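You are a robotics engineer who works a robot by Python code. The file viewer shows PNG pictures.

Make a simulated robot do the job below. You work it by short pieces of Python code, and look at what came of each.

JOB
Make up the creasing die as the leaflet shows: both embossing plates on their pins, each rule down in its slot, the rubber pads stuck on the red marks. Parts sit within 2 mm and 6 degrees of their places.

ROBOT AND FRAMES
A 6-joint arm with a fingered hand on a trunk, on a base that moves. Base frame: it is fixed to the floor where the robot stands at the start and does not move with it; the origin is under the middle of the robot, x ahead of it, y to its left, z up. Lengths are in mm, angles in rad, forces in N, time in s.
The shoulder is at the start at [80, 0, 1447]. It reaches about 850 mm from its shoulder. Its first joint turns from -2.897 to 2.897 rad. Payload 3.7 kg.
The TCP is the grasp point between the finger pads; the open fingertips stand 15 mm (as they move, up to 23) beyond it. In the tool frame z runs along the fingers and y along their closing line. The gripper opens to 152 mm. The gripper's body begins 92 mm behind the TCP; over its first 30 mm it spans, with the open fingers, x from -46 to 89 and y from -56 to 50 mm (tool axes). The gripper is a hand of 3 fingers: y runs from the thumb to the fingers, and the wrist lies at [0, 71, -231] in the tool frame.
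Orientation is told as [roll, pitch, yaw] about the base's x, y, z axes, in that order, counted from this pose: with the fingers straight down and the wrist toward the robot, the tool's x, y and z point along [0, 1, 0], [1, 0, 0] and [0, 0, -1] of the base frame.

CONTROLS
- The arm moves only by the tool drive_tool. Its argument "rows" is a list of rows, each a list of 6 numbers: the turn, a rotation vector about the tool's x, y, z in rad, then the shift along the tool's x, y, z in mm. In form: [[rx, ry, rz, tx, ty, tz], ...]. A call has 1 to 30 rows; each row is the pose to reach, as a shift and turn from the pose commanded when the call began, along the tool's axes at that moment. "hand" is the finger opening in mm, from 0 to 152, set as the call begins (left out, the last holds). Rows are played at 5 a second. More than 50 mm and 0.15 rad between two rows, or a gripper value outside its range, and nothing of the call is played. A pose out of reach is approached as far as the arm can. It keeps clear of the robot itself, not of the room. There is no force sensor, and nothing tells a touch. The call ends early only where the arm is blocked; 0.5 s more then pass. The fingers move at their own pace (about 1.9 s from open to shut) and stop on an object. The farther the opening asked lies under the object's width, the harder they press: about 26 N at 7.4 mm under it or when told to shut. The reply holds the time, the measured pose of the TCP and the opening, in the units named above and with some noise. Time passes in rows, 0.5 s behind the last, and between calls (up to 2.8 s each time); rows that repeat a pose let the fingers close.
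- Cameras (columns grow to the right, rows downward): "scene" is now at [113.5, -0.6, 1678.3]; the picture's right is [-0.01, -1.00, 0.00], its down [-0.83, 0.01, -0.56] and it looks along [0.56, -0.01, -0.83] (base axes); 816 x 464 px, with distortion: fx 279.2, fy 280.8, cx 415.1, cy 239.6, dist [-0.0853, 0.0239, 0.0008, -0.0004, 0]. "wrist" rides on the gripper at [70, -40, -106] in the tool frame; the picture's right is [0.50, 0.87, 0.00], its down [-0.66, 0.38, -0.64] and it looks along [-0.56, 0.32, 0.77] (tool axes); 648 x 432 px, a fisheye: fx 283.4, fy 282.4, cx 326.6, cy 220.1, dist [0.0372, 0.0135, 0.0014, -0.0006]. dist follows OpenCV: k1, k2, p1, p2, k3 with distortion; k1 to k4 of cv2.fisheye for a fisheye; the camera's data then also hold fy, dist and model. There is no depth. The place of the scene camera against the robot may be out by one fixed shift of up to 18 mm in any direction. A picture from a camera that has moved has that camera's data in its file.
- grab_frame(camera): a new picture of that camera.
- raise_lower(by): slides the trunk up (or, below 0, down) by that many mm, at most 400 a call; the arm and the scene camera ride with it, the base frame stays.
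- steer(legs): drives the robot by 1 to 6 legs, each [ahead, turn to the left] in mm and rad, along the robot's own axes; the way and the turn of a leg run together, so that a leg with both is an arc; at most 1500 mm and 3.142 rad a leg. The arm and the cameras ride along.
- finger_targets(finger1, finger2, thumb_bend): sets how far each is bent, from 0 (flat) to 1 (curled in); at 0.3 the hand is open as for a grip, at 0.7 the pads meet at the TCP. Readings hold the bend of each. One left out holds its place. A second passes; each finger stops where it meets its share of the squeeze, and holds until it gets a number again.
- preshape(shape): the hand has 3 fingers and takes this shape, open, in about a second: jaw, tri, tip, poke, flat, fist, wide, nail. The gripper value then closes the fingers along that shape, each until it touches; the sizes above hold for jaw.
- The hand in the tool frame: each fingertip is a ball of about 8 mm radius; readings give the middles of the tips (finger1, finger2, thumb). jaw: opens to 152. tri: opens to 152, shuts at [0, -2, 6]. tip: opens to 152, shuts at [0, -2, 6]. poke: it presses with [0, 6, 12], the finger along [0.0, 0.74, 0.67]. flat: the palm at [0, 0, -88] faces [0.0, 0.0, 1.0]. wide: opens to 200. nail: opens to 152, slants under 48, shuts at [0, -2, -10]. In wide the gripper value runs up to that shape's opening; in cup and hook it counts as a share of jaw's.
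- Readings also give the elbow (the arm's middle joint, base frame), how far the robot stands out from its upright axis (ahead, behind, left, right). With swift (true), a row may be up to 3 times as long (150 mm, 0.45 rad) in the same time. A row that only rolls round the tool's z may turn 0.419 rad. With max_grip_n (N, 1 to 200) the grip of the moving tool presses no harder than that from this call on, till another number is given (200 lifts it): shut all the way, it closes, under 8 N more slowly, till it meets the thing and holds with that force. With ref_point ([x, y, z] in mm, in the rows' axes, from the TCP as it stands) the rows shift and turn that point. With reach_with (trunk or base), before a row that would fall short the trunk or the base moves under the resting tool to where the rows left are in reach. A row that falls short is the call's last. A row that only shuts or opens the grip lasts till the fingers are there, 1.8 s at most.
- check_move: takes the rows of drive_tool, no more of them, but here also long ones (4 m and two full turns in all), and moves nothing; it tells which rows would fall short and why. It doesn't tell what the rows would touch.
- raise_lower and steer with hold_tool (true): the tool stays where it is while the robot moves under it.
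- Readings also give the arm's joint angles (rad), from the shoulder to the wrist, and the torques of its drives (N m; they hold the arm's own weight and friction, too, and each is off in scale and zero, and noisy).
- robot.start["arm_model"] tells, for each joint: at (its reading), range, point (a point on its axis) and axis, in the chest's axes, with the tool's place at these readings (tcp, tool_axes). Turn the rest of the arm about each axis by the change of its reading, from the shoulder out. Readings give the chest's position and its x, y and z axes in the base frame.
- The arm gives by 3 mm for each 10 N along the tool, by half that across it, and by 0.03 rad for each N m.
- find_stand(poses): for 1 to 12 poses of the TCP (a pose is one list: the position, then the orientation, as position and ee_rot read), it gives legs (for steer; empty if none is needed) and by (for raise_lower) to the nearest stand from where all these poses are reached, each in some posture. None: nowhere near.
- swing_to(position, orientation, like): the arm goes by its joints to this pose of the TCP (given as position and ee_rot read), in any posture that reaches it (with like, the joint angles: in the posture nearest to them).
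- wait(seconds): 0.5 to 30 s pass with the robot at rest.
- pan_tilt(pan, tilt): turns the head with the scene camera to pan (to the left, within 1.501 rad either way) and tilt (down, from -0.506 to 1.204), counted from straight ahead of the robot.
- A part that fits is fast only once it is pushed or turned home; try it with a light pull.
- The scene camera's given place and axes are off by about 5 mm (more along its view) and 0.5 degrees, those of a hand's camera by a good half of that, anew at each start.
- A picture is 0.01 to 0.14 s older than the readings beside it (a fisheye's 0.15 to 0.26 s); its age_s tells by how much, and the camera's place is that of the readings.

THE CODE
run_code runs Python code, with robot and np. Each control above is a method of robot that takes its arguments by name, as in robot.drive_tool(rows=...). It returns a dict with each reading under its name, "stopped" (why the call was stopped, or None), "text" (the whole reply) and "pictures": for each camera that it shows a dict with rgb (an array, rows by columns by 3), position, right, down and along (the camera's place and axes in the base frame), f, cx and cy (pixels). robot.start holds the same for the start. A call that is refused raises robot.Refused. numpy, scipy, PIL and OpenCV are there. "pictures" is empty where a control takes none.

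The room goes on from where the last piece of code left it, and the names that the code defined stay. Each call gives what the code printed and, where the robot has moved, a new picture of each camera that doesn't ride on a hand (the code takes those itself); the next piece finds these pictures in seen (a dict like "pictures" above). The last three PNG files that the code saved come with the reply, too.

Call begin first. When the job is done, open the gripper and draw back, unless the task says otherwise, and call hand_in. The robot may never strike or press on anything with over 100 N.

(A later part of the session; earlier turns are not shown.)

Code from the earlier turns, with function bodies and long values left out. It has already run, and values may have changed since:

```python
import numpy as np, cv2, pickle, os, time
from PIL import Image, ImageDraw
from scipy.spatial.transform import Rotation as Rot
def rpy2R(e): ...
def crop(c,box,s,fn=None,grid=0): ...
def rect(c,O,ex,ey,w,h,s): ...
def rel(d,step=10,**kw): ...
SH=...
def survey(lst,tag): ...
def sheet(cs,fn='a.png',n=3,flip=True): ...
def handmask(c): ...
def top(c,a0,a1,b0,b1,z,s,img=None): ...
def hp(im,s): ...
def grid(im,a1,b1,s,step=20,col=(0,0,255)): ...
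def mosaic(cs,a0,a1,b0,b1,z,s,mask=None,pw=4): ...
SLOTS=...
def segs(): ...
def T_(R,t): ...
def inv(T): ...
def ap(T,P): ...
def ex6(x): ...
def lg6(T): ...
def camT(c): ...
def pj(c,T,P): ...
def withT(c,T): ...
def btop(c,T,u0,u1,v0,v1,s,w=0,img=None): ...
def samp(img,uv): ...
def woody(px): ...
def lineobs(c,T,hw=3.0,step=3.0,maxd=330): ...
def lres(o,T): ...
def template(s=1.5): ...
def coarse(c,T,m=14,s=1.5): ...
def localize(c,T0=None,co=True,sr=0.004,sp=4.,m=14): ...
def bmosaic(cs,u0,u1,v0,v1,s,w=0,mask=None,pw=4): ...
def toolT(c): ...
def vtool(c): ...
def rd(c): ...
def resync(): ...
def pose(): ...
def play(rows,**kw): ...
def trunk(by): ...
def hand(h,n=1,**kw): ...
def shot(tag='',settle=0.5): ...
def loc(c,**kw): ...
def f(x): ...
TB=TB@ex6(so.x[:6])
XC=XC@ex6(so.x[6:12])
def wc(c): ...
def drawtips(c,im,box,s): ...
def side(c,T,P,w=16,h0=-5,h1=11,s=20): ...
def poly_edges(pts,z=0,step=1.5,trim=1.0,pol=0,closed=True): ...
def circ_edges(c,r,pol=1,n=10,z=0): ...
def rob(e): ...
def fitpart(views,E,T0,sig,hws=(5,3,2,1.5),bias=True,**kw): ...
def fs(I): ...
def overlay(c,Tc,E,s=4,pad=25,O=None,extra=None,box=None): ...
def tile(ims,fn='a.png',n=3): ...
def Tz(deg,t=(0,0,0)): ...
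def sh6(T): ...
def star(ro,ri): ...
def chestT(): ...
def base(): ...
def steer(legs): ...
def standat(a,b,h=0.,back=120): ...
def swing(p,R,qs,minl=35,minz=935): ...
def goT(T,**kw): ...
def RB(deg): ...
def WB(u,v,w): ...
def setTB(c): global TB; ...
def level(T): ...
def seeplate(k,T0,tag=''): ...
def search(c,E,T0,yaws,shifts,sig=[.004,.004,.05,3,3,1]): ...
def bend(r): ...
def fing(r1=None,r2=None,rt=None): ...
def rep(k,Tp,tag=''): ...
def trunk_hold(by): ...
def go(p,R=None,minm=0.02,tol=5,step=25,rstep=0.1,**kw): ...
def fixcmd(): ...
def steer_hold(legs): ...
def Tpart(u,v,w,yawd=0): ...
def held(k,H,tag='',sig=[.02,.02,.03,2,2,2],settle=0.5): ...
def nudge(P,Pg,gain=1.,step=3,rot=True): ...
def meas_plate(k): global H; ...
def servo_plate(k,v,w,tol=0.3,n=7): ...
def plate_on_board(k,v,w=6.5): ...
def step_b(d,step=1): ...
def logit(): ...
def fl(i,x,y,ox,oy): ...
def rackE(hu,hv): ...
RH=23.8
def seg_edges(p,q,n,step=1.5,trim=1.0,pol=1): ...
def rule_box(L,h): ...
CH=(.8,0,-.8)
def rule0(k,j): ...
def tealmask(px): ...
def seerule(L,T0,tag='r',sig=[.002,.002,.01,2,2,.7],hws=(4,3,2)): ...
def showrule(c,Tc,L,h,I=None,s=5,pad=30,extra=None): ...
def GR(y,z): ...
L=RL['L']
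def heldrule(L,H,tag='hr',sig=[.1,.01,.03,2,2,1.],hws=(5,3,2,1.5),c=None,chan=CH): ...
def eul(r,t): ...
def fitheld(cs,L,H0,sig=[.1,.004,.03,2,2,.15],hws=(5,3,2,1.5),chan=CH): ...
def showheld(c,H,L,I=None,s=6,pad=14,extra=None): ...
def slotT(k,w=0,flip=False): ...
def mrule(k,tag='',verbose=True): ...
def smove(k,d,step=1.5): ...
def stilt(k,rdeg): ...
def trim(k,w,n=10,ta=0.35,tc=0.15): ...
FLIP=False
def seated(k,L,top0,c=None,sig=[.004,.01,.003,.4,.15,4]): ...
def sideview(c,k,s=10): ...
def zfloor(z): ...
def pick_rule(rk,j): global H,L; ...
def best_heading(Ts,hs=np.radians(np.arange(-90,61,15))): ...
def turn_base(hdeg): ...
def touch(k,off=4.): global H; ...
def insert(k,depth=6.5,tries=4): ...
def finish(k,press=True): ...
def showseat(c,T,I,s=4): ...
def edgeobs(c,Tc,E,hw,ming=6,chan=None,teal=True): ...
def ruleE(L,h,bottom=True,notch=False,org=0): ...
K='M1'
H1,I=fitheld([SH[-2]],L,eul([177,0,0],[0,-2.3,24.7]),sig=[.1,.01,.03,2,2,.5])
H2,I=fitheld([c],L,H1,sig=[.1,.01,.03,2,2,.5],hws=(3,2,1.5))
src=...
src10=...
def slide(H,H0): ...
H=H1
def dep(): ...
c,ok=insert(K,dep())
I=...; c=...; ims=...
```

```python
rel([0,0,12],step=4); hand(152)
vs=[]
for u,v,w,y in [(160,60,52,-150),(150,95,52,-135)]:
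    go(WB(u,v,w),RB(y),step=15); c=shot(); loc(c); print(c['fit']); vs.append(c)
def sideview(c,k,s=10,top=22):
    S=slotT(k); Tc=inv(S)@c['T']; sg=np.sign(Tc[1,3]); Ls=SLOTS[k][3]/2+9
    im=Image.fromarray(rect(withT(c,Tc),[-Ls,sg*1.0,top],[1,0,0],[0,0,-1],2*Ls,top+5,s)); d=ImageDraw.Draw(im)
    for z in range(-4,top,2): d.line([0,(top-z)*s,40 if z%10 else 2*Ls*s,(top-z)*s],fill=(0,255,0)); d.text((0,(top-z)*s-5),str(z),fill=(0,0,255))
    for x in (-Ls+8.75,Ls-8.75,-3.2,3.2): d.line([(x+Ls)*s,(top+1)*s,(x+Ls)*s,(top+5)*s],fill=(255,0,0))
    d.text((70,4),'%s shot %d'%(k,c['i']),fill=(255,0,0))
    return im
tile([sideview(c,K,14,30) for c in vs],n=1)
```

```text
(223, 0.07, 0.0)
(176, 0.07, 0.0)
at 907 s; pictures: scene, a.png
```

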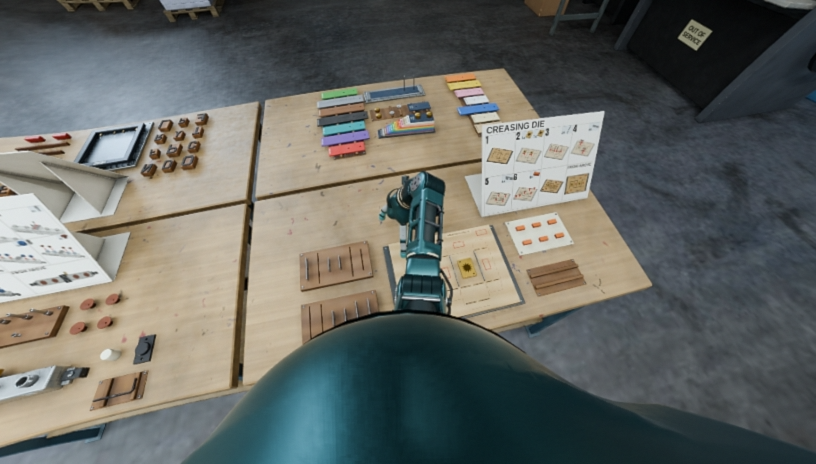

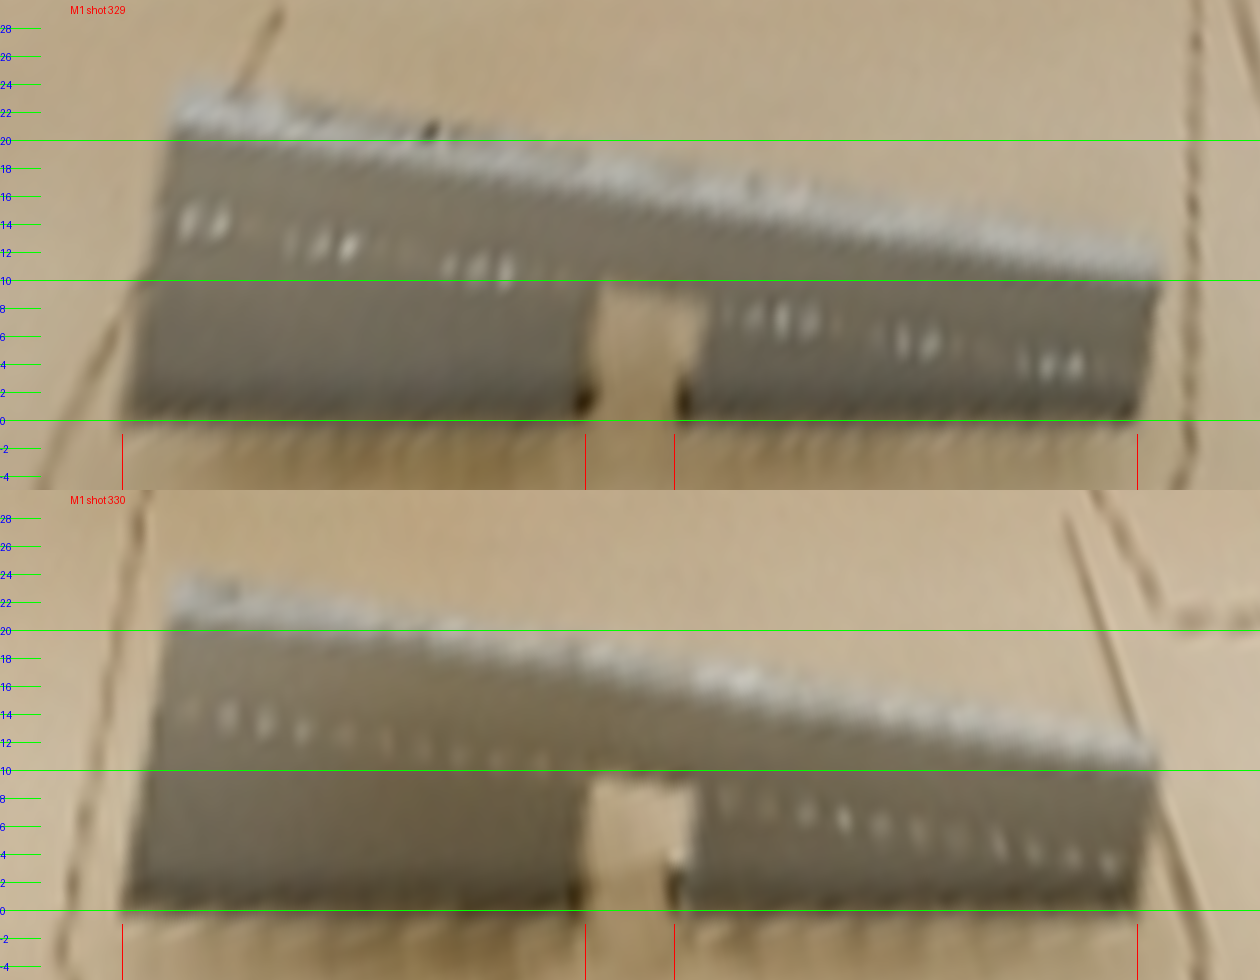

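```python
def press_at(k,x,w0,w1=23.,lim=5.):
    hand(0,max_grip_n=8); Sg=TB@slotT(k,0,FLIP); R=Sg[:3,:3]@rpy2R([0,0,-np.pi/2])
    go(ap(Sg,[x,0.5,w0+8])[0],R,step=15); c=shot(); loc(c); setTB(c); Sg=TB@slotT(k,0,FLIP)
    go(ap(Sg,[x,0.5,w0])[0],R,step=4)
    for i in range(16):
        c=shot('press'); loc(c); V=inv(slotT(k,0,FLIP))@vtool(c); cw=(inv(TB)@c['cmd'])[2,3]; print('cmd w %.1f'%cw,sh6(V),np.array(c['st']['joint torques'])[[1,3]])
        if V[2,3]-cw>lim or (cw<w1-2): break
        step_b([0,0,-2],step=1)
    rel([0,0,48-cw],step=5)
    return c
c=press_at(K,-25,38); ims=[crop(c,(265,105,410,270),4).transpose(Image.ROTATE_180)]
hand(152); go(WB(160,60,52),RB(-150),step=15); c=shot(); loc(c); c,T,I=seated(K,L,9,c); ims.append(sideview(c,K,10,30)); tile(ims)
```

```text
cmd w 38.0 pos [-24.07   0.83  38.04] rot [-179.93   -0.03    0.13] [10.1  5.6]
cmd w 36.0 pos [-24.12   0.69  35.39] rot [-179.99   -0.03    0.12] [10.49  5.63]
cmd w 34.0 pos [-24.47   0.98  34.43] rot [-179.95   -0.03    0.11] [10.5   5.58]
cmd w 32.0 pos [-24.47   1.11  31.99] rot [-179.95   -0.03    0.11] [10.65  5.54]
cmd w 30.0 pos [-24.68   0.11  29.73] rot [-179.95   -0.03    0.11] [10.73  5.49]
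cmd w 28.0 pos [-24.49   0.71  27.69] rot [-179.97   -0.03    0.12] [10.76  5.53]
cmd w 26.0 pos [-24.46   0.84  26.76] rot [-179.96   -0.04    0.11] [10.51  5.57]
cmd w 24.0 pos [-24.42   0.97  24.43] rot [-179.93   -0.03    0.11] [10.12  5.22]
cmd w 22.0 pos [-24.4    1.47  24.28] rot [-179.81   -0.04    0.1 ] [9.02 4.21]
cmd w 20.0 pos [-24.39   1.55  24.11] rot [-179.69   -0.06    0.1 ] [7.92 3.28]
342 M1 top pos [0.02 0.06 8.74] rot [ 0.01  0.17 -0.04] 42 0.09 0.0
at 933 s; pictures: scene, a.png
```

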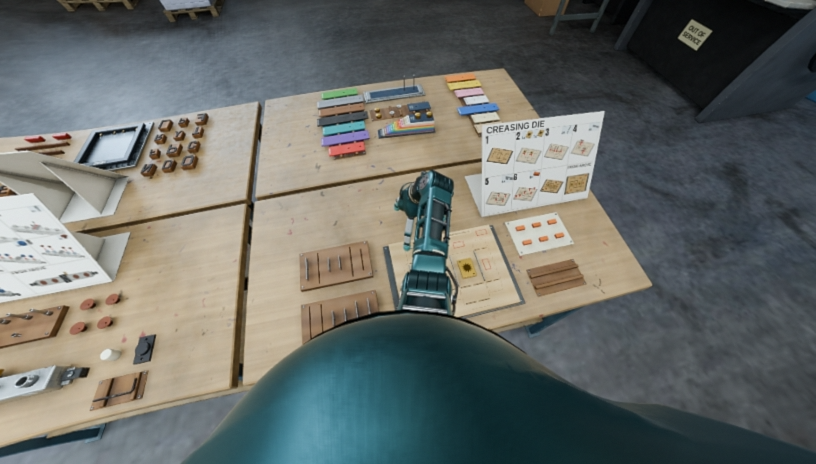

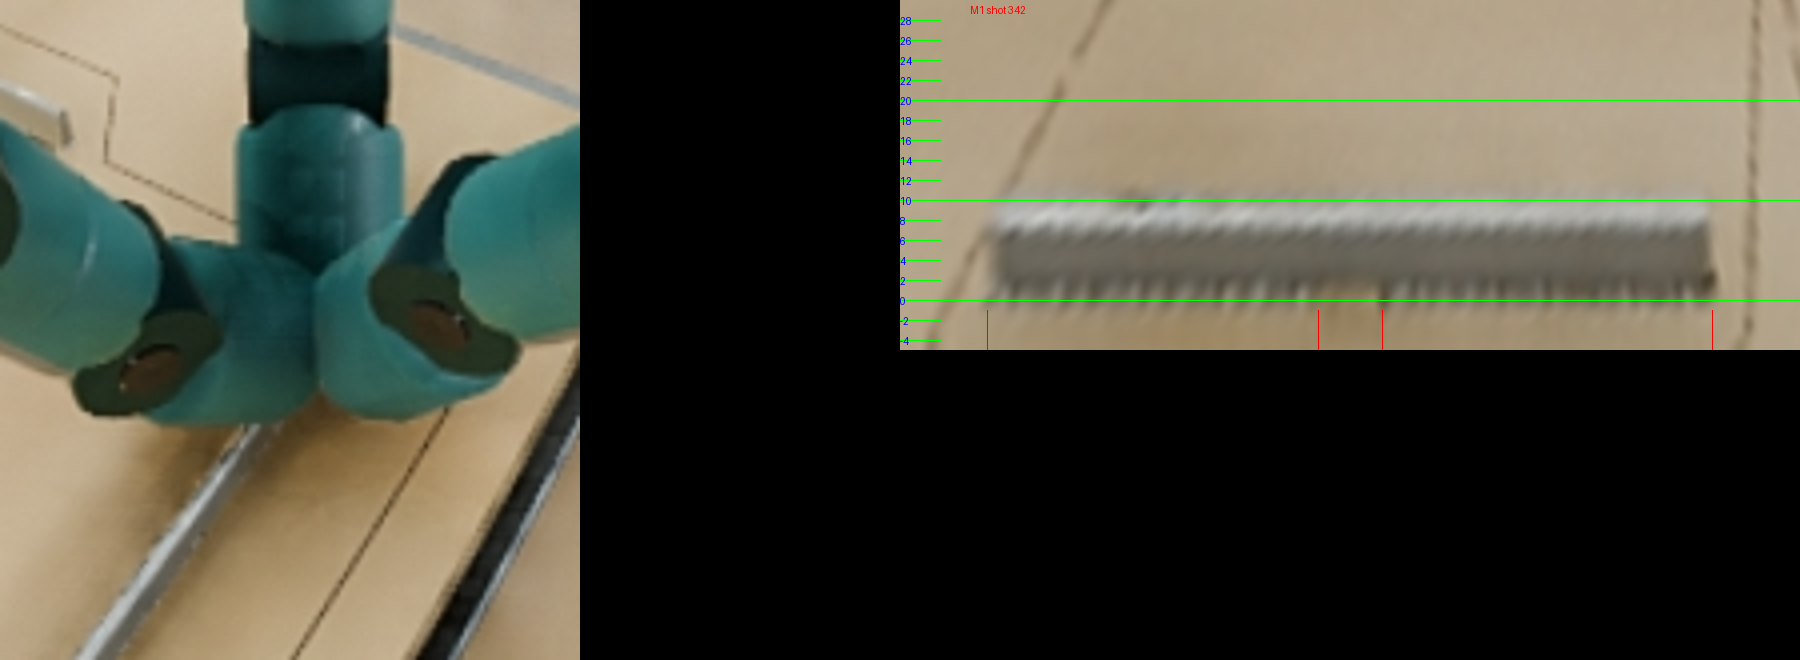

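```python
lib12=r'''
def pivot(c):
    f0=ruleE(L,RH,org=RH)
    def f(c,Tc): E=f0(c,Tc); return E[E[:,2]>9]
    G=Tz(0,(0,0,19))
    def g(c,Tc): E=f(c,Tc@inv(G)); E[:,2]-=19; return E
    T,I=fitpart([(c,XC)],g,H@G,[.003,.06,.002,.15,.1,.15],hws=(3,2,1.5),chan=CH,bias=False)
    return np.degrees(Rot.from_matrix(H[:3,:3].T@T[:3,:3]).as_rotvec()[1]),I['n']
def insert(k,depth=6.5,tries=4):
    c,P,E,a=mrule(k); nudge(P,slotT(k,2.0,FLIP))
    for t in range(tries):
        c,P,E,a=trim(k,1.2,ta=0.3); d0=E[2,3]-(inv(TB)@c['cmd']@H)[2,3]; ok=True; p0=pivot(c)[0]; sh=0
        while E[2,3]>-depth+0.6:
            smove(k,[0,0,-1.5 if E[2,3]>-2 else -min(2.2,E[2,3]+depth+0.3)]); c,P,E,a=mrule(k,'down')
            d=E[2,3]-(inv(TB)@c['cmd']@H)[2,3]-d0; pv=pivot(c)[0]-p0
            if abs(pv)>0.7: print('   pivot %.1f'%pv)
            if abs(pv)>1.5 and sh<2:
                smove(k,[np.sign(pv)*0.9,0,0]); sh+=1; c,P,E,a=mrule(k,'shift')
            if d>1.9: ok=False; break
        if ok: return c,True
        print('blocked at w %.2f'%E[2,3])
        if E[2,3]<-1.5: return c,False
        smove(k,[0,0,d+1.5-E[2,3]])
    return c,False
def place_rule(k,via):
    global K
    K=k; go(WB(via[0],via[1],48),RB(via[2]),step=20)
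    c,I=touch(k); ims=[showheld(c,H,L,I,4,20)]
    c,ok=insert(k,dep()); ims.append(showheld(c,H,L,None,4,20)); good=False
    if ok:
        c,T,I=finish(k); ims.append(showseat(c,T,I,4)); good=T[2,3]<10
    return ims,good
'''
open('lib12.py','w').write(lib12); exec(lib12)
print([ (i,np.round(pivot(SH[i]),1)) for i in range(322,328)])
hand(60); go(WB(100,150,52),RB(-135),step=20)
ims=pick_rule('F',0)[1:]
i2,good=place_rule('M2',(60,130,-150)); tile(ims+i2,n=4)
```

```text
[(322, array([ 0.4, 31. ])), (323, array([ 0.3, 30. ])), (324, array([ 1.8, 31. ])), (325, array([ 2.2, 27. ])), (326, array([ 3.6, 32. ])), (327, array([ 7.7, 31. ]))]
343 r pos [702.25 678.38 910.57] rot [ 0.02  0.01 -0.34] | tool in rule pos [-0.23 -4.67 19.53] rot [179.98  -0.01   0.34] 51 0.16 tips [[15.5, -12.5, 13.5], [-16.6, -13.6, 13.4], [-0.3, 13.5, 13.0]]
344 r pos [702.5  678.12 910.52] rot [ 0.01  0.   -0.15] | tool in rule pos [-0.27 -3.74  1.85] rot [179.99  -0.    -0.19] 30 0.12 tips [[15.4, -11.7, -4.1], [-16.7, -12.5, -4.2], [-0.2, 14.5, -4.7]]
shut [[5.9, 2.4, 5.1], [-5.9, 3.7, 5.2], [0.0, -10.4, 5.6]] 1.6
lifted pos [-0.29 -2.9  24.15] rot [176.86  -1.89  -0.62] 65 0.13 [[5.9, 2.4, 5.1], [-5.9, 3.7, 5.2], [0.0, -10.4, 5.6]]
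in hand pos [-0.69 -2.64 24.4 ] rot [176.09  -1.6   -0.87] 62 0.1 0.06
347 pre along -0.26 across 3.38 w 3.75 (cmd 3.50) lean 0.13 pitch 0.13 yaw 0.22 (207, 0.07) [8.67 5.68]
contact at w 0.78, over 2.02
in hand pos [-0.43 -2.55 25.18] rot [176.6   -2.03  -0.71] 66 0.16 0.03 [0.13 0.16 0.08 0.09 0.05 0.11]
354  along -1.45 across 2.51 w 1.23 (cmd 1.97) lean -0.12 pitch 0.25 yaw 0.31 (203, 0.07) [8.33 5.72]
355 trim along 0.41 across 0.12 w 2.08 (cmd 2.74) lean -0.23 pitch -0.23 yaw -0.18 (207, 0.06) [8.53 5.72]
356 trim along 0.57 across 0.11 w 0.81 (cmd 1.86) lean -0.14 pitch 0.25 yaw -0.18 (203, 0.06) [8.16 5.71]
357 trim along 0.61 across 0.03 w 0.84 (cmd 1.86) lean -0.13 pitch 0.25 yaw -0.18 (203, 0.07) [8.38 5.64]
358 trim along -0.35 across 0.30 w 1.67 (cmd 1.86) lean -0.14 pitch 0.25 yaw -0.18 (205, 0.07) [8.4  5.62]
359 trim along -0.07 across -0.11 w 1.51 (cmd 1.83) lean -0.73 pitch -0.12 yaw -0.19 (205, 0.06) [8.46 5.66]
360 down along -0.01 across 0.02 w 0.39 (cmd 0.33) lean -0.73 pitch -0.13 yaw -0.18 (205, 0.06) [8.25 5.7 ]
361 down along -0.12 across -0.41 w -0.93 (cmd -1.17) lean -0.66 pitch -0.13 yaw -0.18 (202, 0.06) [7.06 4.93]
   pivot 1.0
362 down along 0.22 across -0.22 w -2.04 (cmd -2.67) lean -0.69 pitch -0.15 yaw -0.20 (201, 0.07) [7.23 4.89]
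   pivot 2.7
363 shift along 0.37 across -0.24 w -1.97 (cmd -2.67) lean -0.72 pitch -0.09 yaw -0.16 (202, 0.07) [7.92 5.29]
364 down along 0.90 across -0.32 w -3.09 (cmd -4.17) lean -0.70 pitch -0.10 yaw -0.17 (201, 0.06) [7.57 5.14]
   pivot 3.8
365 shift along 0.89 across -0.32 w -3.09 (cmd -4.17) lean -0.70 pitch -0.10 yaw -0.17 (201, 0.06) [7.49 5.18]
366 down along 1.06 across -0.30 w -6.20 (cmd -6.37) lean -0.74 pitch -0.10 yaw -0.17 (197, 0.06) [8.38 5.79]
   pivot 1.0
367 M2 top pos [0.24 0.04 8.52] rot [-0.03 -0.01 -0.08] 31 0.27 0.0
pressed: tcp w 24.52 [7.09 3.71]
369 M2 top pos [ 0.28 -0.02  8.59] rot [-0.01  0.02 -0.01] 42 0.11 0.0
at 992 s; pictures: scene
```

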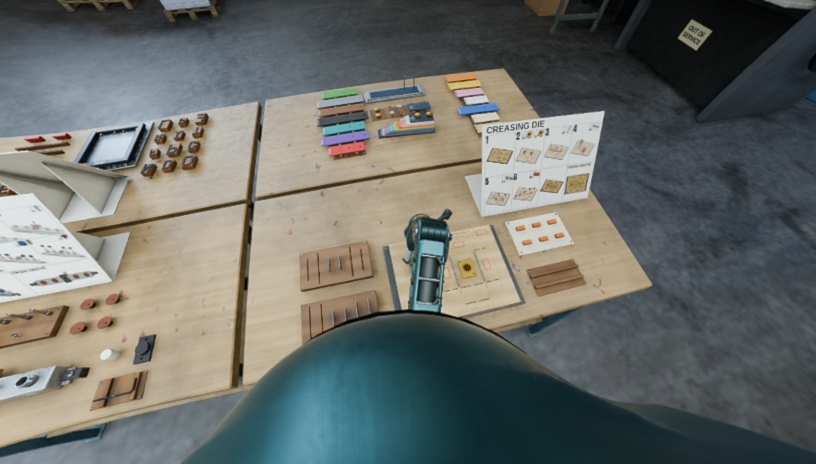

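```python
src=open('lib12.py').read().replace("    global K\n","    global K,H\n").replace("    c,ok=insert(k,dep())","    H=H@Tz(0,(-0.35,0,0))\n    c,ok=insert(k,dep())")
open('lib12.py','w').write(src); exec(src)
tile(i2,'b.png')
go(WB(0,190,50),RB(-130),step=20)
ims=pick_rule('N',5)[1:]
i2,good=place_rule('M3',(-60,60,-155)); tile(i2)
```

```text
370 r pos [532.12 508.36 910.27] rot [ 0.01  0.   -0.42] | tool in rule pos [-0.59 -4.46 19.83] rot [179.99  -0.     0.42] 52 0.18 tips [[15.6, -14.0, 14.0], [-16.2, -13.1, 13.4], [-1.0, 13.6, 13.8]]
371 r pos [532.98 508.63 909.48] rot [ 0.01 -0.04 -0.45] | tool in rule pos [-0.86 -4.28  2.59] rot [179.99   0.04   0.02] 37 0.17 tips [[15.2, -14.0, -3.2], [-16.6, -12.8, -3.8], [-1.2, 13.8, -3.4]]
shut [[6.1, 2.9, 4.9], [-6.5, 2.9, 4.4], [-0.9, -10.3, 6.0]] 1.2
lifted pos [ 0.33 -2.96 25.27] rot [176.91  -1.35  -0.48] 66 0.08 [[6.3, 3.0, 6.4], [-6.5, 2.9, 4.4], [-0.9, -10.3, 6.0]]
in hand pos [ 0.02 -2.92 25.28] rot [176.96  -1.48  -0.63] 55 0.25 0.02
374 pre along 0.56 across 4.25 w 3.89 (cmd 3.50) lean 0.04 pitch -0.18 yaw 0.08 (271, 0.1) [7.38 5.6 ]
contact at w 1.06, over 1.76
in hand pos [-0.6  -2.59 26.49] rot [177.03  -1.75  -0.57] 61 0.18 0.05 [0.14 0.16 0.08 0.12 0.05 0.11]
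381  along -0.64 across 3.67 w 1.95 (cmd 1.50) lean 0.15 pitch 0.21 yaw 0.20 (271, 0.12) [7.61 5.5 ]
382 trim along -0.07 across 0.25 w 2.47 (cmd 1.55) lean 0.13 pitch 0.22 yaw -0.32 (275, 0.09) [7.84 5.44]
383 trim along -0.09 across -0.04 w 1.43 (cmd 0.24) lean -0.36 pitch 0.35 yaw 0.19 (270, 0.11) [7.32 5.51]
384 down along 0.03 across -0.06 w -0.47 (cmd -1.26) lean -0.36 pitch 0.35 yaw 0.18 (268, 0.1) [7.65 5.49]
385 down along 0.16 across -0.04 w -2.26 (cmd -2.76) lean -0.36 pitch 0.35 yaw 0.18 (268, 0.11) [7.54 5.45]
386 down along 0.17 across -0.14 w -4.73 (cmd -4.96) lean -0.36 pitch 0.36 yaw 0.19 (271, 0.11) [7.49 5.54]
387 down along -0.08 across 0.10 w -6.40 (cmd -7.03) lean -0.36 pitch 0.34 yaw 0.18 (269, 0.13) [7.62 5.61]
388 M3 top pos [0.3  0.05 8.83] rot [-0.02  0.06 -0.1 ] 31 0.16 0.0
pressed: tcp w 24.51 [5.79 3.08]
390 M3 top pos [0.47 0.01 8.76] rot [-0.01 -0.08 -0.11] 42 0.11 0.0
at 1040 s; pictures: scene, b.png, a.png
```

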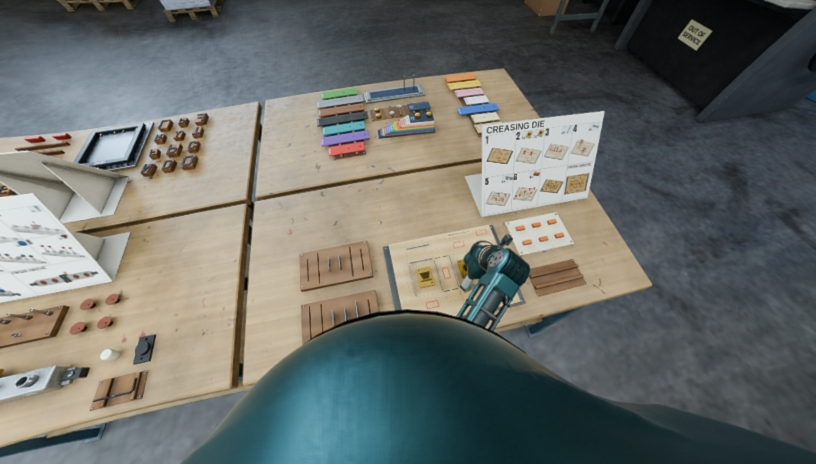

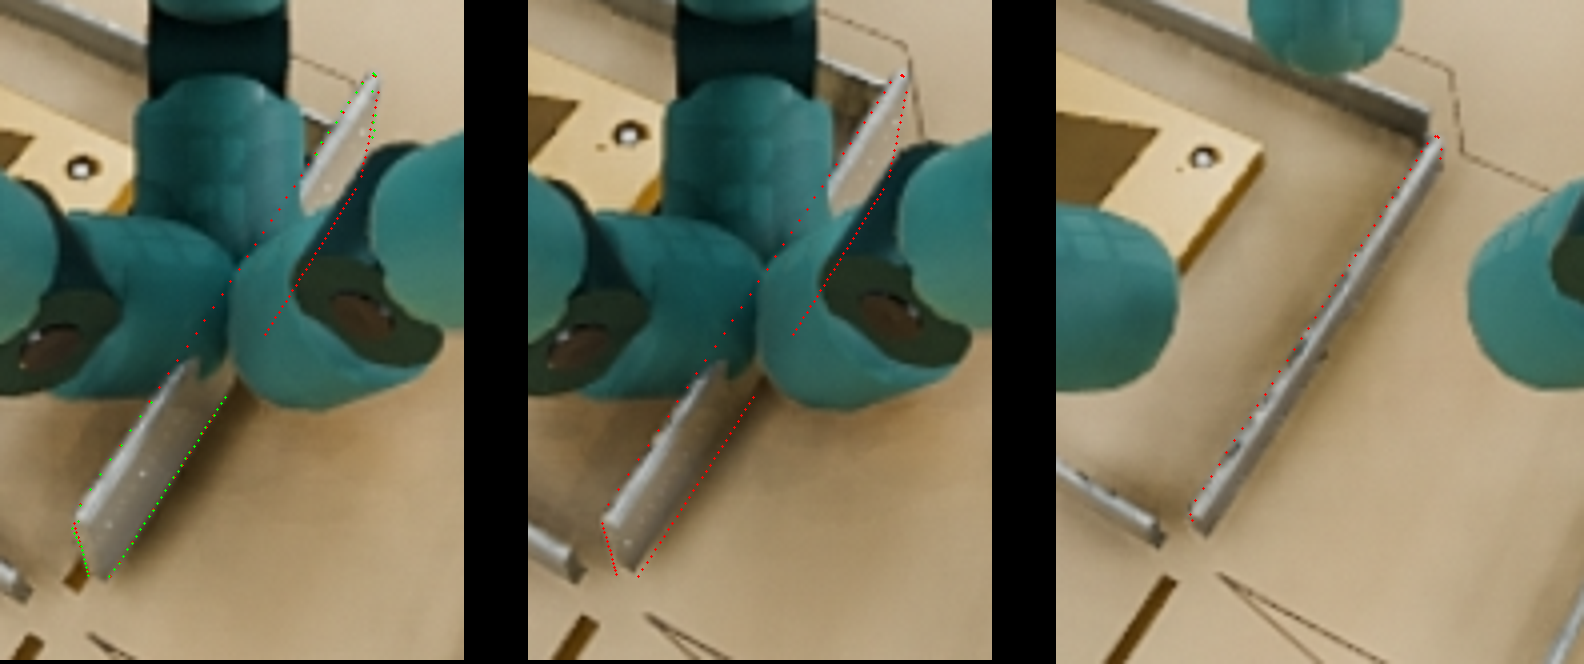

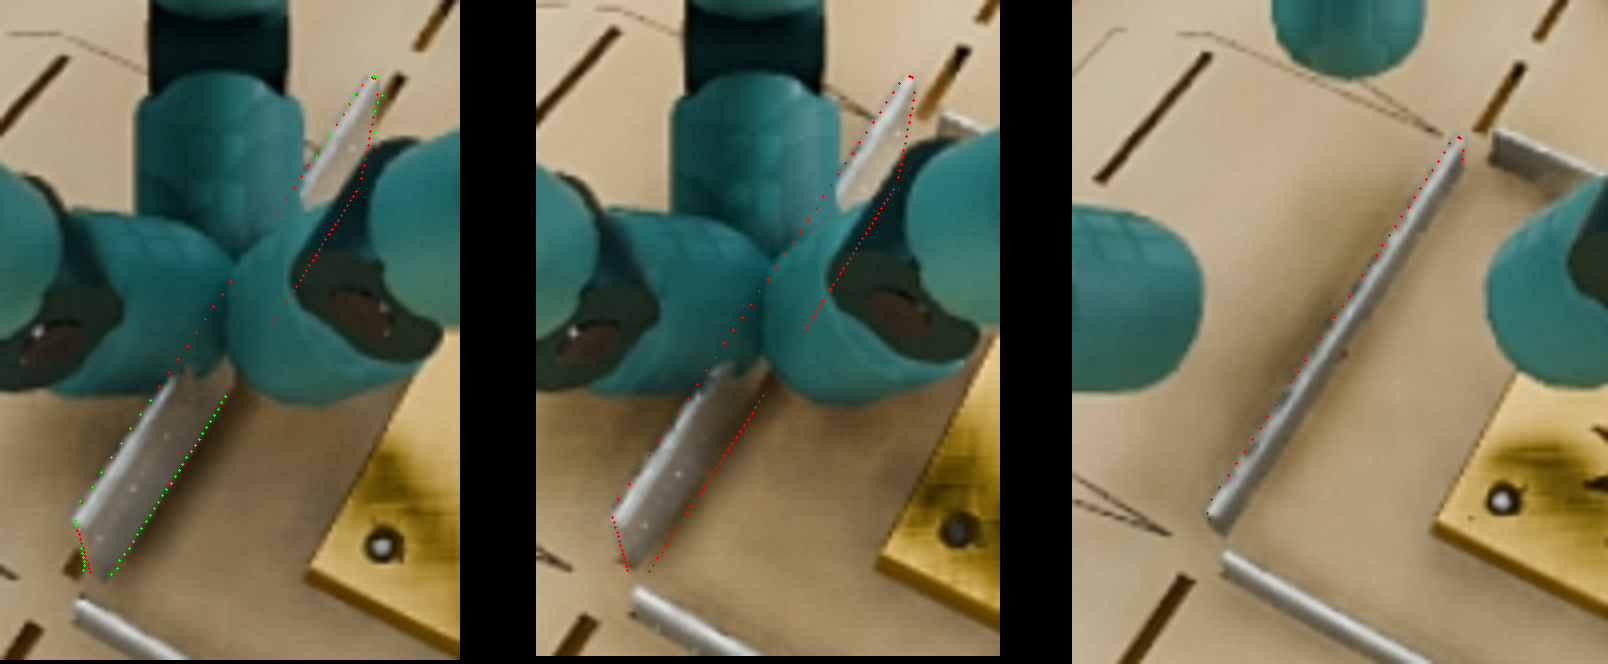

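```python
go(WB(-60,60,50),RB(-155),step=20); go(WB(-50,190,50),RB(-125),step=20)
ims=pick_rule('N',4)[1:]
i2,good=place_rule('M4',(-85,60,-155)); tile(i2)
if good:
    go(WB(-60,60,50),RB(-155),step=20); go(WB(-50,190,50),RB(-125),step=20)
    try: ims=pick_rule('N',3)
    finally: tile([showheld(SH[-1],H,L,None,8,25)],'b.png')
```

```text
391 r pos [533.08 542.94 910.64] rot [ 0.01  0.01 -0.43] | tool in rule pos [-1.55 -5.05 19.46] rot [179.99  -0.01   0.43] 52 0.21 tips [[13.8, -14.1, 13.0], [-17.4, -14.5, 13.8], [-2.9, 13.8, 12.4]]
392 r pos [534.37 542.75 910.85] rot [-0.    0.01 -0.4 ] | tool in rule pos [-1.29 -3.82  1.59] rot [-180.     -0.01   -0.03] 31 0.09 tips [[14.0, -13.0, -4.9], [-17.2, -13.1, -4.1], [-2.5, 15.1, -5.5]]
393 r pos [533.41 542.6  911.08] rot [ 0.    0.01 -0.33] | tool in rule pos [ 0.96 -3.34  1.57] rot [180.    -0.01  -0.07] 28 0.11 tips [[16.2, -12.6, -4.9], [-15.0, -12.6, -4.1], [-0.2, 15.6, -5.5]]
shut [[6.2, 2.7, 5.6], [-5.6, 2.9, 5.1], [1.0, -10.0, 7.6]] 0.5
lifted pos [-0.84 -2.51 24.58] rot [176.38  -0.85   0.23] 66 0.08 [[6.2, 2.7, 5.6], [-5.6, 2.9, 5.1], [1.0, -10.0, 7.6]]
in hand pos [-0.58 -3.26 24.54] rot [178.16  -0.67   0.04] 64 0.13 0.03
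396 pre along 0.64 across 4.74 w 2.41 (cmd 3.50) lean -0.22 pitch -0.22 yaw 0.03 (169, 0.14) [6.14 5.51]
contact at w 0.18, over 1.90
in hand pos [-1.12 -2.39 25.01] rot [176.46  -1.35   0.5 ] 63 0.11 0.02 [0.14 0.16 0.07 0.09 0.04 0.11]
402  along 0.35 across 3.89 w 1.90 (cmd 3.47) lean -0.11 pitch 0.30 yaw -0.21 (166, 0.13) [6.42 5.4 ]
403 trim along 0.16 across 0.76 w 2.84 (cmd 3.57) lean 0.37 pitch 0.16 yaw -0.21 (154, 0.1) [6.66 5.41]
404 trim along 0.22 across 0.41 w 1.15 (cmd 1.90) lean -0.13 pitch 0.25 yaw -0.21 (156, 0.12) [6.2  5.42]
405 trim along -0.49 across -0.00 w 0.95 (cmd 1.84) lean -1.21 pitch -0.00 yaw -0.22 (152, 0.11) [6.21 5.38]
406 trim along -0.48 across -0.07 w 0.93 (cmd 1.83) lean -1.21 pitch -0.01 yaw -0.22 (152, 0.1) [6.53 5.42]
407 trim along 0.33 across -0.22 w 0.62 (cmd 1.82) lean -1.40 pitch -0.79 yaw -0.22 (154, 0.11) [6.15 5.39]
408 trim along -0.24 across -0.77 w 0.59 (cmd 1.86) lean -0.77 pitch -0.38 yaw -0.23 (150, 0.09) [6.45 5.43]
409 trim along 0.08 across 0.82 w 0.57 (cmd 2.00) lean 1.29 pitch -0.36 yaw -0.26 (156, 0.11) [6.5  5.42]
410 trim along 0.32 across 0.25 w 0.45 (cmd 1.86) lean -0.91 pitch -0.37 yaw -0.24 (156, 0.1) [5.92 5.45]
411 trim along -0.02 across -0.02 w 0.03 (cmd 1.84) lean -1.32 pitch 0.26 yaw -0.25 (153, 0.12) [6.64 5.45]
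412 trim along 0.00 across -0.06 w 1.12 (cmd 3.00) lean -1.29 pitch 0.23 yaw -0.24 (153, 0.1) [6.57 5.28]
413 down along -0.15 across -0.88 w 0.02 (cmd 1.50) lean -1.29 pitch 0.25 yaw -0.26 (149, 0.12) [6.19 5.34]
414 down along -0.15 across -0.46 w -1.66 (cmd 0.00) lean -1.30 pitch 0.28 yaw -0.24 (149, 0.11) [6.03 5.29]
415 down along -0.19 across -0.39 w -2.89 (cmd -1.50) lean -1.30 pitch 0.26 yaw -0.25 (148, 0.1) [6.42 5.33]
416 down along -0.01 across -0.33 w -4.71 (cmd -3.70) lean -1.30 pitch 0.26 yaw -0.25 (147, 0.11) [6.33 5.44]
417 down along 0.10 across -0.58 w -6.28 (cmd -5.58) lean -1.23 pitch 0.20 yaw -0.23 (144, 0.11) [5.36 4.97]
418 M4 top pos [-0.22  0.16  8.8 ] rot [-0.01  0.2  -0.08] 31 0.13 0.0
pressed: tcp w 24.64 [4.56 2.81]
420 M4 top pos [-0.17  0.1   8.89] rot [-0.02  0.12 -0.05] 42 0.12 0.0
421 r pos [533.37 576.09 910.48] rot [-0.01  0.01 -0.03] | tool in rule pos [-1.87 -4.2  19.62] rot [-179.99   -0.01    0.03] 31 0.13 tips [[14.4, -13.5, 13.4], [-17.7, -13.5, 13.3], [-1.9, 13.5, 13.7]]
422 r pos [533.1  577.19 910.78] rot [ 0.01  0.01 -0.37] | tool in rule pos [ 0.3 -5.1  1.5] rot [179.99  -0.01   0.34] 31 0.19 tips [[16.7, -14.3, -4.7], [-15.4, -14.5, -4.8], [0.2, 12.6, -4.4]]
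423 r pos [533.4  577.43 910.88] rot [ 0.01  0.01 -0.54] | tool in rule pos [-0.29 -3.74  1.69] rot [179.99  -0.01   0.17] 20 0.21 tips [[16.0, -13.0, -4.5], [-16.1, -13.1, -4.6], [-0.3, 14.0, -4.2]]
shut [[6.0, 3.4, 5.3], [-6.4, 2.9, 4.8], [0.1, -10.2, 6.0]] 2.4
lifted pos [-0.27 -2.56 25.46] rot [177.37  -0.16   0.24] 35 0.13 [[6.0, 3.4, 5.3], [-6.4, 2.9, 4.8], [0.0, -8.9, 6.4]]
at 1112 s; pictures: scene, a.png, b.png
```

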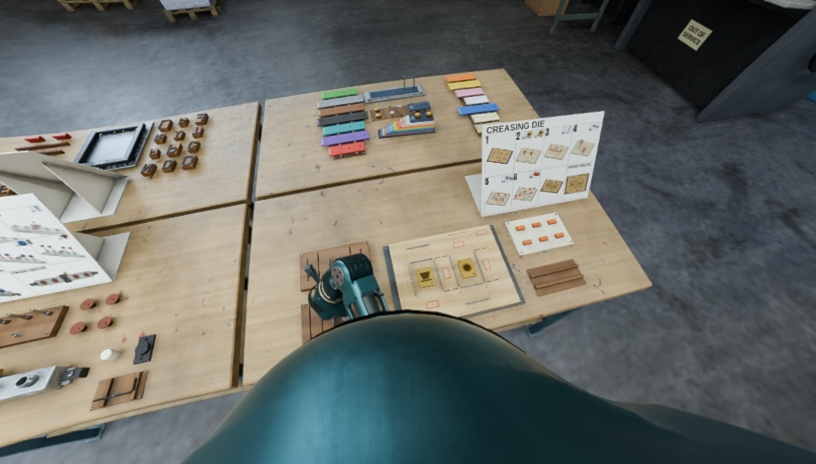

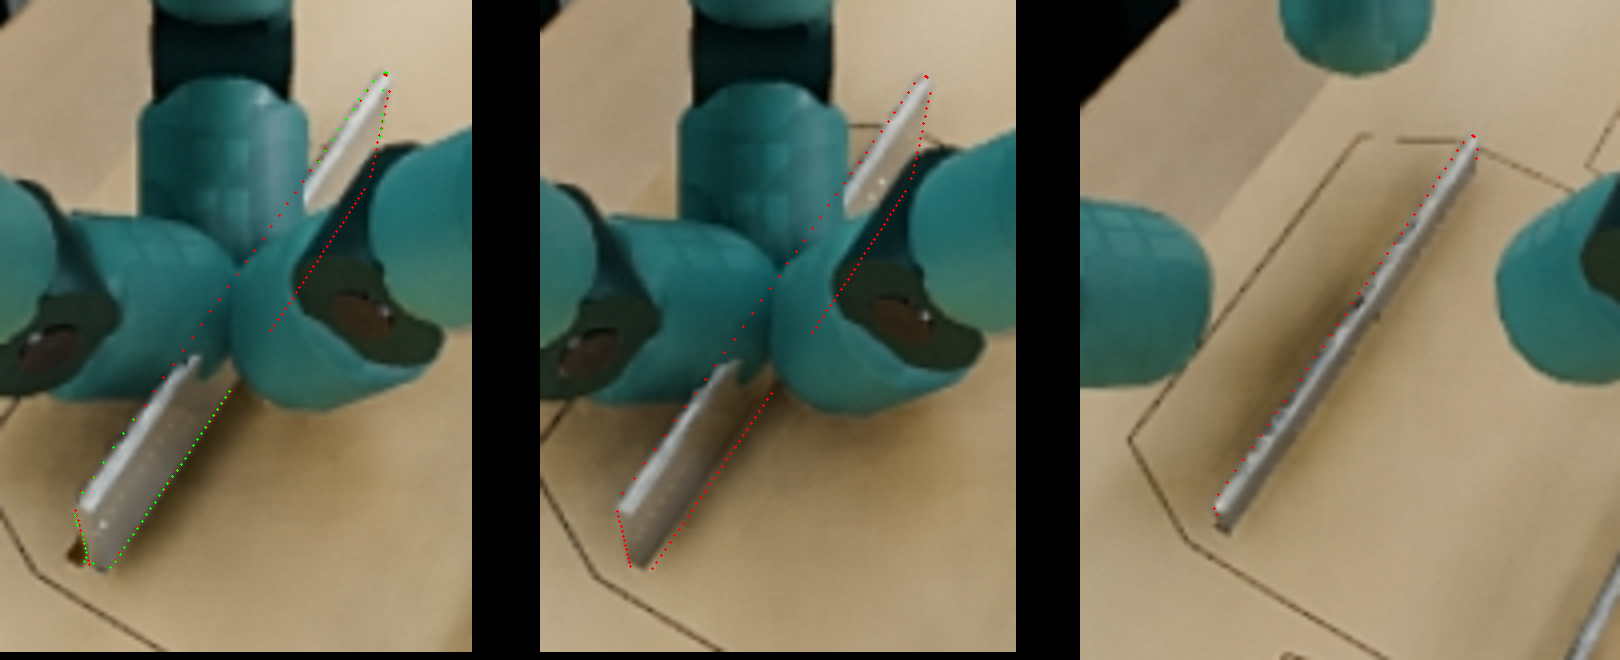

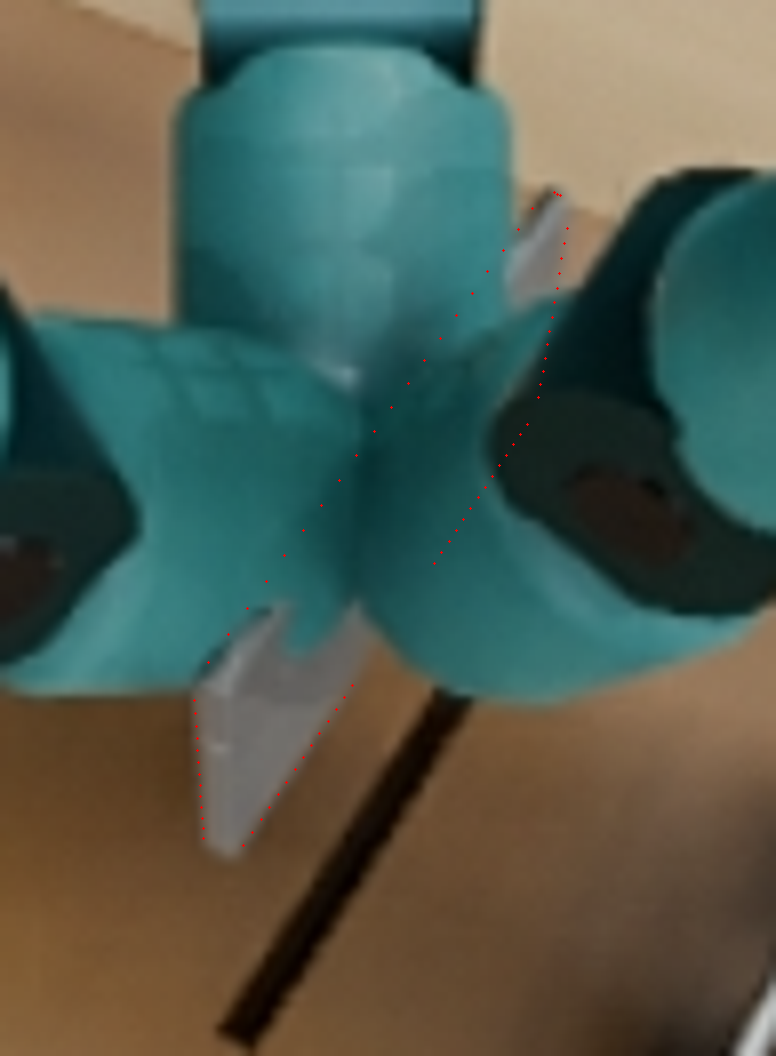

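```python
K='S3'; go(WB(-60,90,48),RB(-150),step=20)
try: c,I=touch(K)
finally: tile([showheld(SH[-1],H,L,I,8,25)])
```

```text
in hand pos [ 0.54 -3.44 25.5 ] rot [178.59  -0.24  -0.09] 30 0.19 0.1
426 pre along -1.01 across 3.79 w 2.90 (cmd 3.50) lean 0.24 pitch -0.05 yaw -0.19 (184, 0.11) [5.83 5.5 ]
contact at w -0.15, over 1.96
in hand pos [-0.03 -2.62 25.62] rot [178.57  -0.27   0.04] 31 0.28 0.03 [0.48 0.17 0.28 0.14 0.08 0.12]
at 1126 s; pictures: scene, a.png
```

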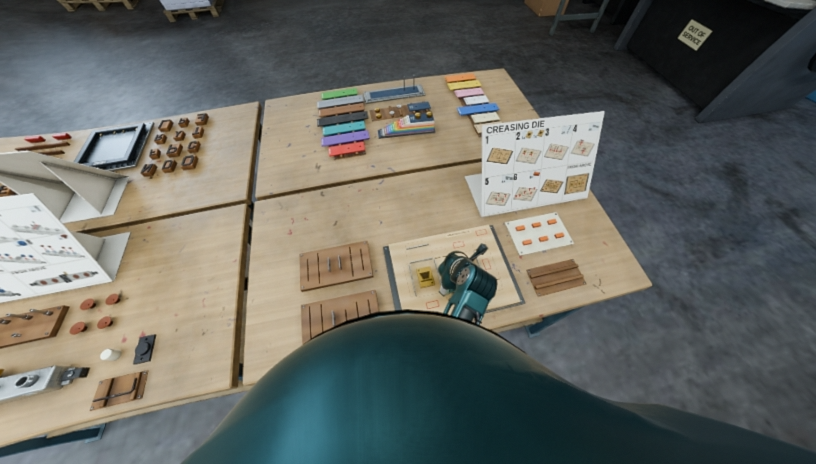

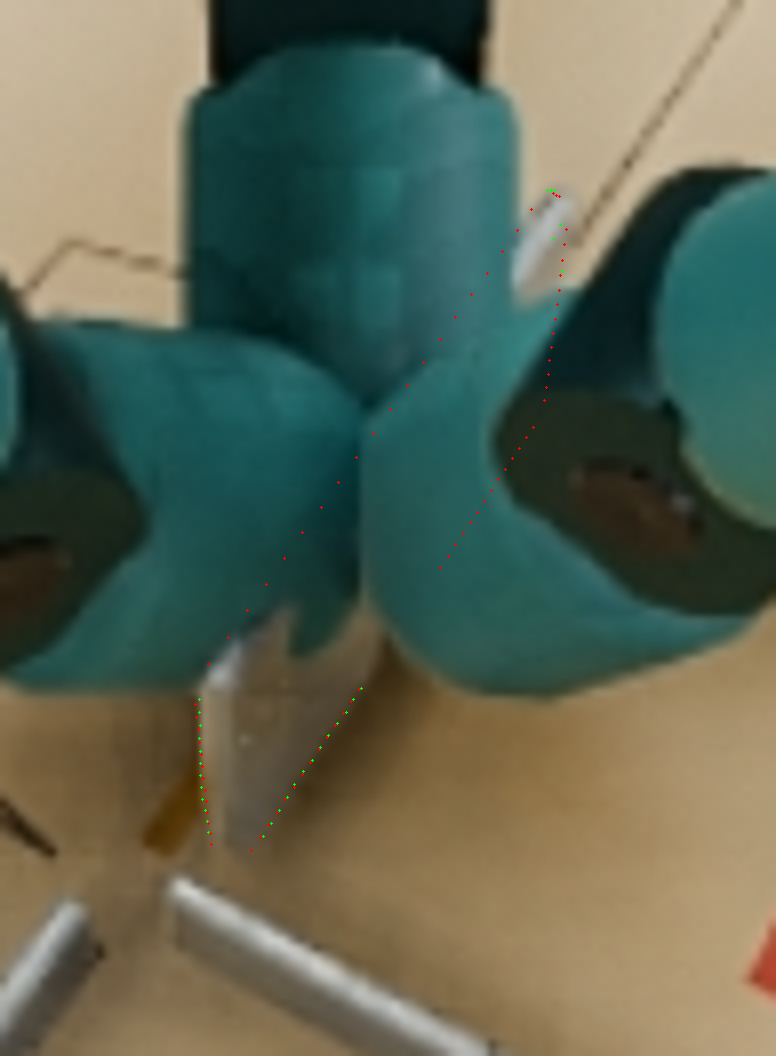

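```python
H=H@Tz(0,(-0.35,0,0))
c,ok=insert(K,dep()); ims=[showheld(c,H,L,None,5,25)]
if ok: c,T,I=finish(K); ims.append(showseat(c,T,I,5))
tile(ims)
```

```text
433  along -0.65 across 4.91 w 1.99 (cmd 2.81) lean 1.48 pitch 0.03 yaw -0.00 (187, 0.13) [6.01 5.39]
434 trim along -0.28 across -0.05 w 1.50 (cmd 2.82) lean -0.28 pitch 0.11 yaw -0.02 (184, 0.13) [5.91 5.46]
435 down along -0.28 across -0.05 w 0.43 (cmd 1.32) lean -0.26 pitch 0.11 yaw -0.03 (187, 0.12) [6.   5.49]
436 down along -0.19 across -0.03 w -1.27 (cmd -0.18) lean -0.26 pitch 0.12 yaw -0.04 (186, 0.13) [6.15 5.39]
437 down along -0.15 across -0.02 w -2.38 (cmd -1.68) lean -0.26 pitch 0.12 yaw -0.04 (188, 0.12) [5.96 5.5 ]
438 down along -0.20 across -0.52 w -4.68 (cmd -3.88) lean -0.25 pitch 0.13 yaw -0.05 (186, 0.12) [6.02 5.5 ]
439 down along -0.35 across -0.70 w -6.52 (cmd -6.00) lean -0.19 pitch 0.09 yaw -0.05 (185, 0.13) [4.94 4.95]
440 S3 top pos [ 0.14 -0.02  7.87] rot [-0.01 -0.13 -0.04] 13 0.2 0.0
pressed: tcp w 24.36 [4.99 3.47]
442 S3 top pos [-0.05  0.13  9.04] rot [-0.02  0.39 -0.01] 27 0.2 0.0
at 1144 s; pictures: scene, a.png
```

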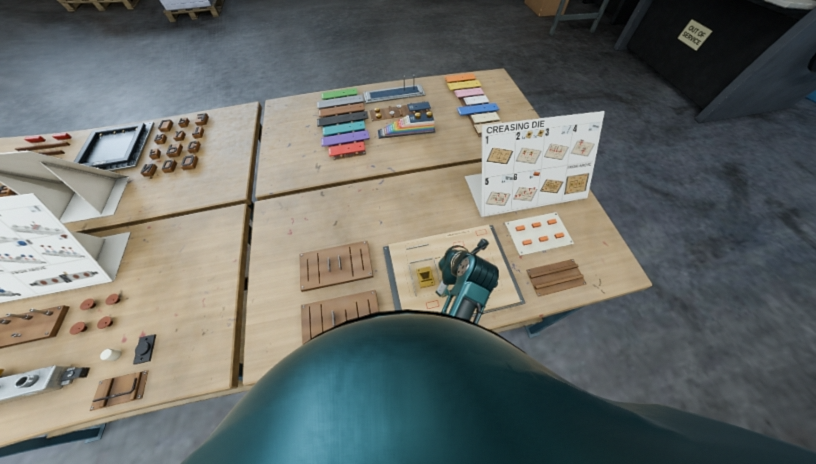

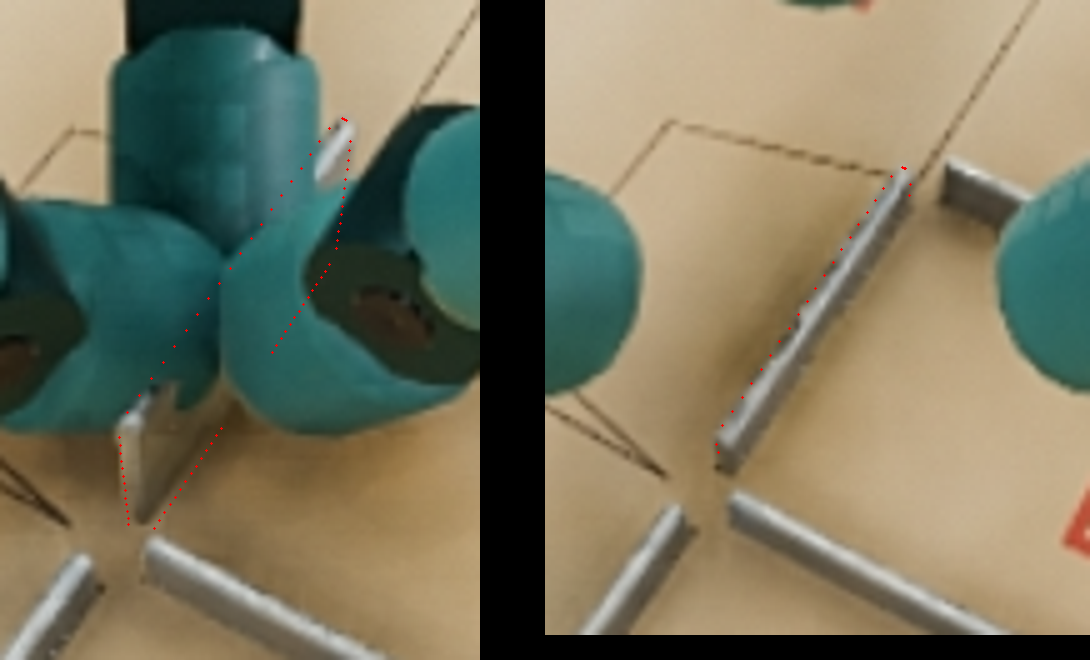

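```python
go(WB(-60,90,50),RB(-150),step=20); go(WB(-50,190,50),RB(-125),step=20)
ims=pick_rule('N',2)[1:]
go(WB(-50,190,48),RB(-125),step=20)
i2,good=place_rule('S4',(-55,20,-160)); tile(ims+i2,n=4)
```

```text
443 r pos [533.39 610.27 910.4 ] rot [-0.01  0.   -0.29] | tool in rule pos [-1.86 -4.38 19.7 ] rot [-179.99   -0.      0.29] 31 0.09 tips [[13.0, -12.8, 13.7], [-17.6, -13.3, 13.5], [-1.7, 13.7, 13.3]]
444 r pos [533.17 610.82 910.64] rot [ 0.    0.01 -0.58] | tool in rule pos [ 0.24 -4.55  1.56] rot [180.    -0.01   0.29] 22 0.22 tips [[15.1, -13.0, -4.4], [-15.5, -13.4, -4.6], [0.4, 13.6, -4.8]]
445 r pos [532.54 610.8  910.69] rot [ 0.01  0.   -0.77] | tool in rule pos [ 0.64 -3.46  1.75] rot [179.99  -0.     0.2 ] 18 0.24 tips [[15.5, -11.9, -4.2], [-15.1, -12.3, -4.5], [0.9, 14.6, -4.7]]
shut [[5.9, 2.9, 5.0], [-6.3, 2.4, 4.7], [0.6, -10.3, 5.5]] 1.9
lifted pos [-0.7  -2.69 25.18] rot [177.65  -0.37   1.17] 35 0.15 [[5.9, 2.9, 5.0], [-6.3, 2.4, 4.7], [0.6, -10.3, 5.5]]
in hand pos [-0.79 -2.54 25.06] rot [176.68  -0.4    0.52] 29 0.1 0.0
448 pre along 0.73 across 3.92 w 3.28 (cmd 3.50) lean 0.05 pitch 0.05 yaw -0.15 (252, 0.08) [9.48 5.6 ]
contact at w -0.30, over 2.04
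in hand pos [-0.78 -2.63 25.23] rot [178.18  -0.45   0.92] 33 0.19 0.03 [0.38 0.17 0.25 0.13 0.08 0.12]
456  along 1.42 across 3.30 w 1.68 (cmd 1.99) lean 0.55 pitch 0.05 yaw 0.22 (246, 0.08) [9.92 5.45]
457 trim along -0.08 across 0.89 w 2.52 (cmd 2.31) lean 0.06 pitch 0.17 yaw 0.21 (242, 0.09) [10.15  5.27]
458 trim along -0.09 across -0.17 w 1.46 (cmd 0.99) lean 0.07 pitch 0.15 yaw 0.21 (246, 0.09) [9.78 5.34]
459 trim along 0.09 across 0.10 w 1.37 (cmd 1.02) lean 0.55 pitch 0.04 yaw 0.21 (249, 0.09) [9.74 5.36]
460 down along -0.05 across -0.67 w -0.36 (cmd -0.48) lean 0.58 pitch 0.04 yaw 0.20 (248, 0.08) [9.31 5.21]
461 down along -0.06 across -0.38 w -1.56 (cmd -1.98) lean 0.57 pitch 0.08 yaw 0.19 (247, 0.09) [9.9  5.18]
462 down along -0.04 across -0.11 w -2.82 (cmd -3.48) lean 0.56 pitch 0.08 yaw 0.20 (247, 0.08) [9.51 5.38]
463 down along 0.11 across -0.02 w -5.85 (cmd -5.68) lean 0.57 pitch 0.06 yaw 0.19 (251, 0.09) [9.56 5.35]
   pivot 1.0
464 down along 0.08 across -0.04 w -5.84 (cmd -6.63) lean 0.56 pitch 0.06 yaw 0.20 (250, 0.08) [9.64 5.39]
   pivot 0.9
465 down along 0.13 across -0.01 w -6.99 (cmd -7.58) lean 0.55 pitch 0.07 yaw 0.20 (248, 0.1) [9.82 5.4 ]
466 S4 top pos [ 0.16 -0.02  7.85] rot [-0.01  0.01  0.01] 12 0.15 0.0
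pressed: tcp w 24.15 [7.16 3.12]
468 S4 top pos [-0.    0.11  8.52] rot [-0.    0.03 -0.12] 27 0.14 0.0
at 1196 s; pictures: scene, a.png
```

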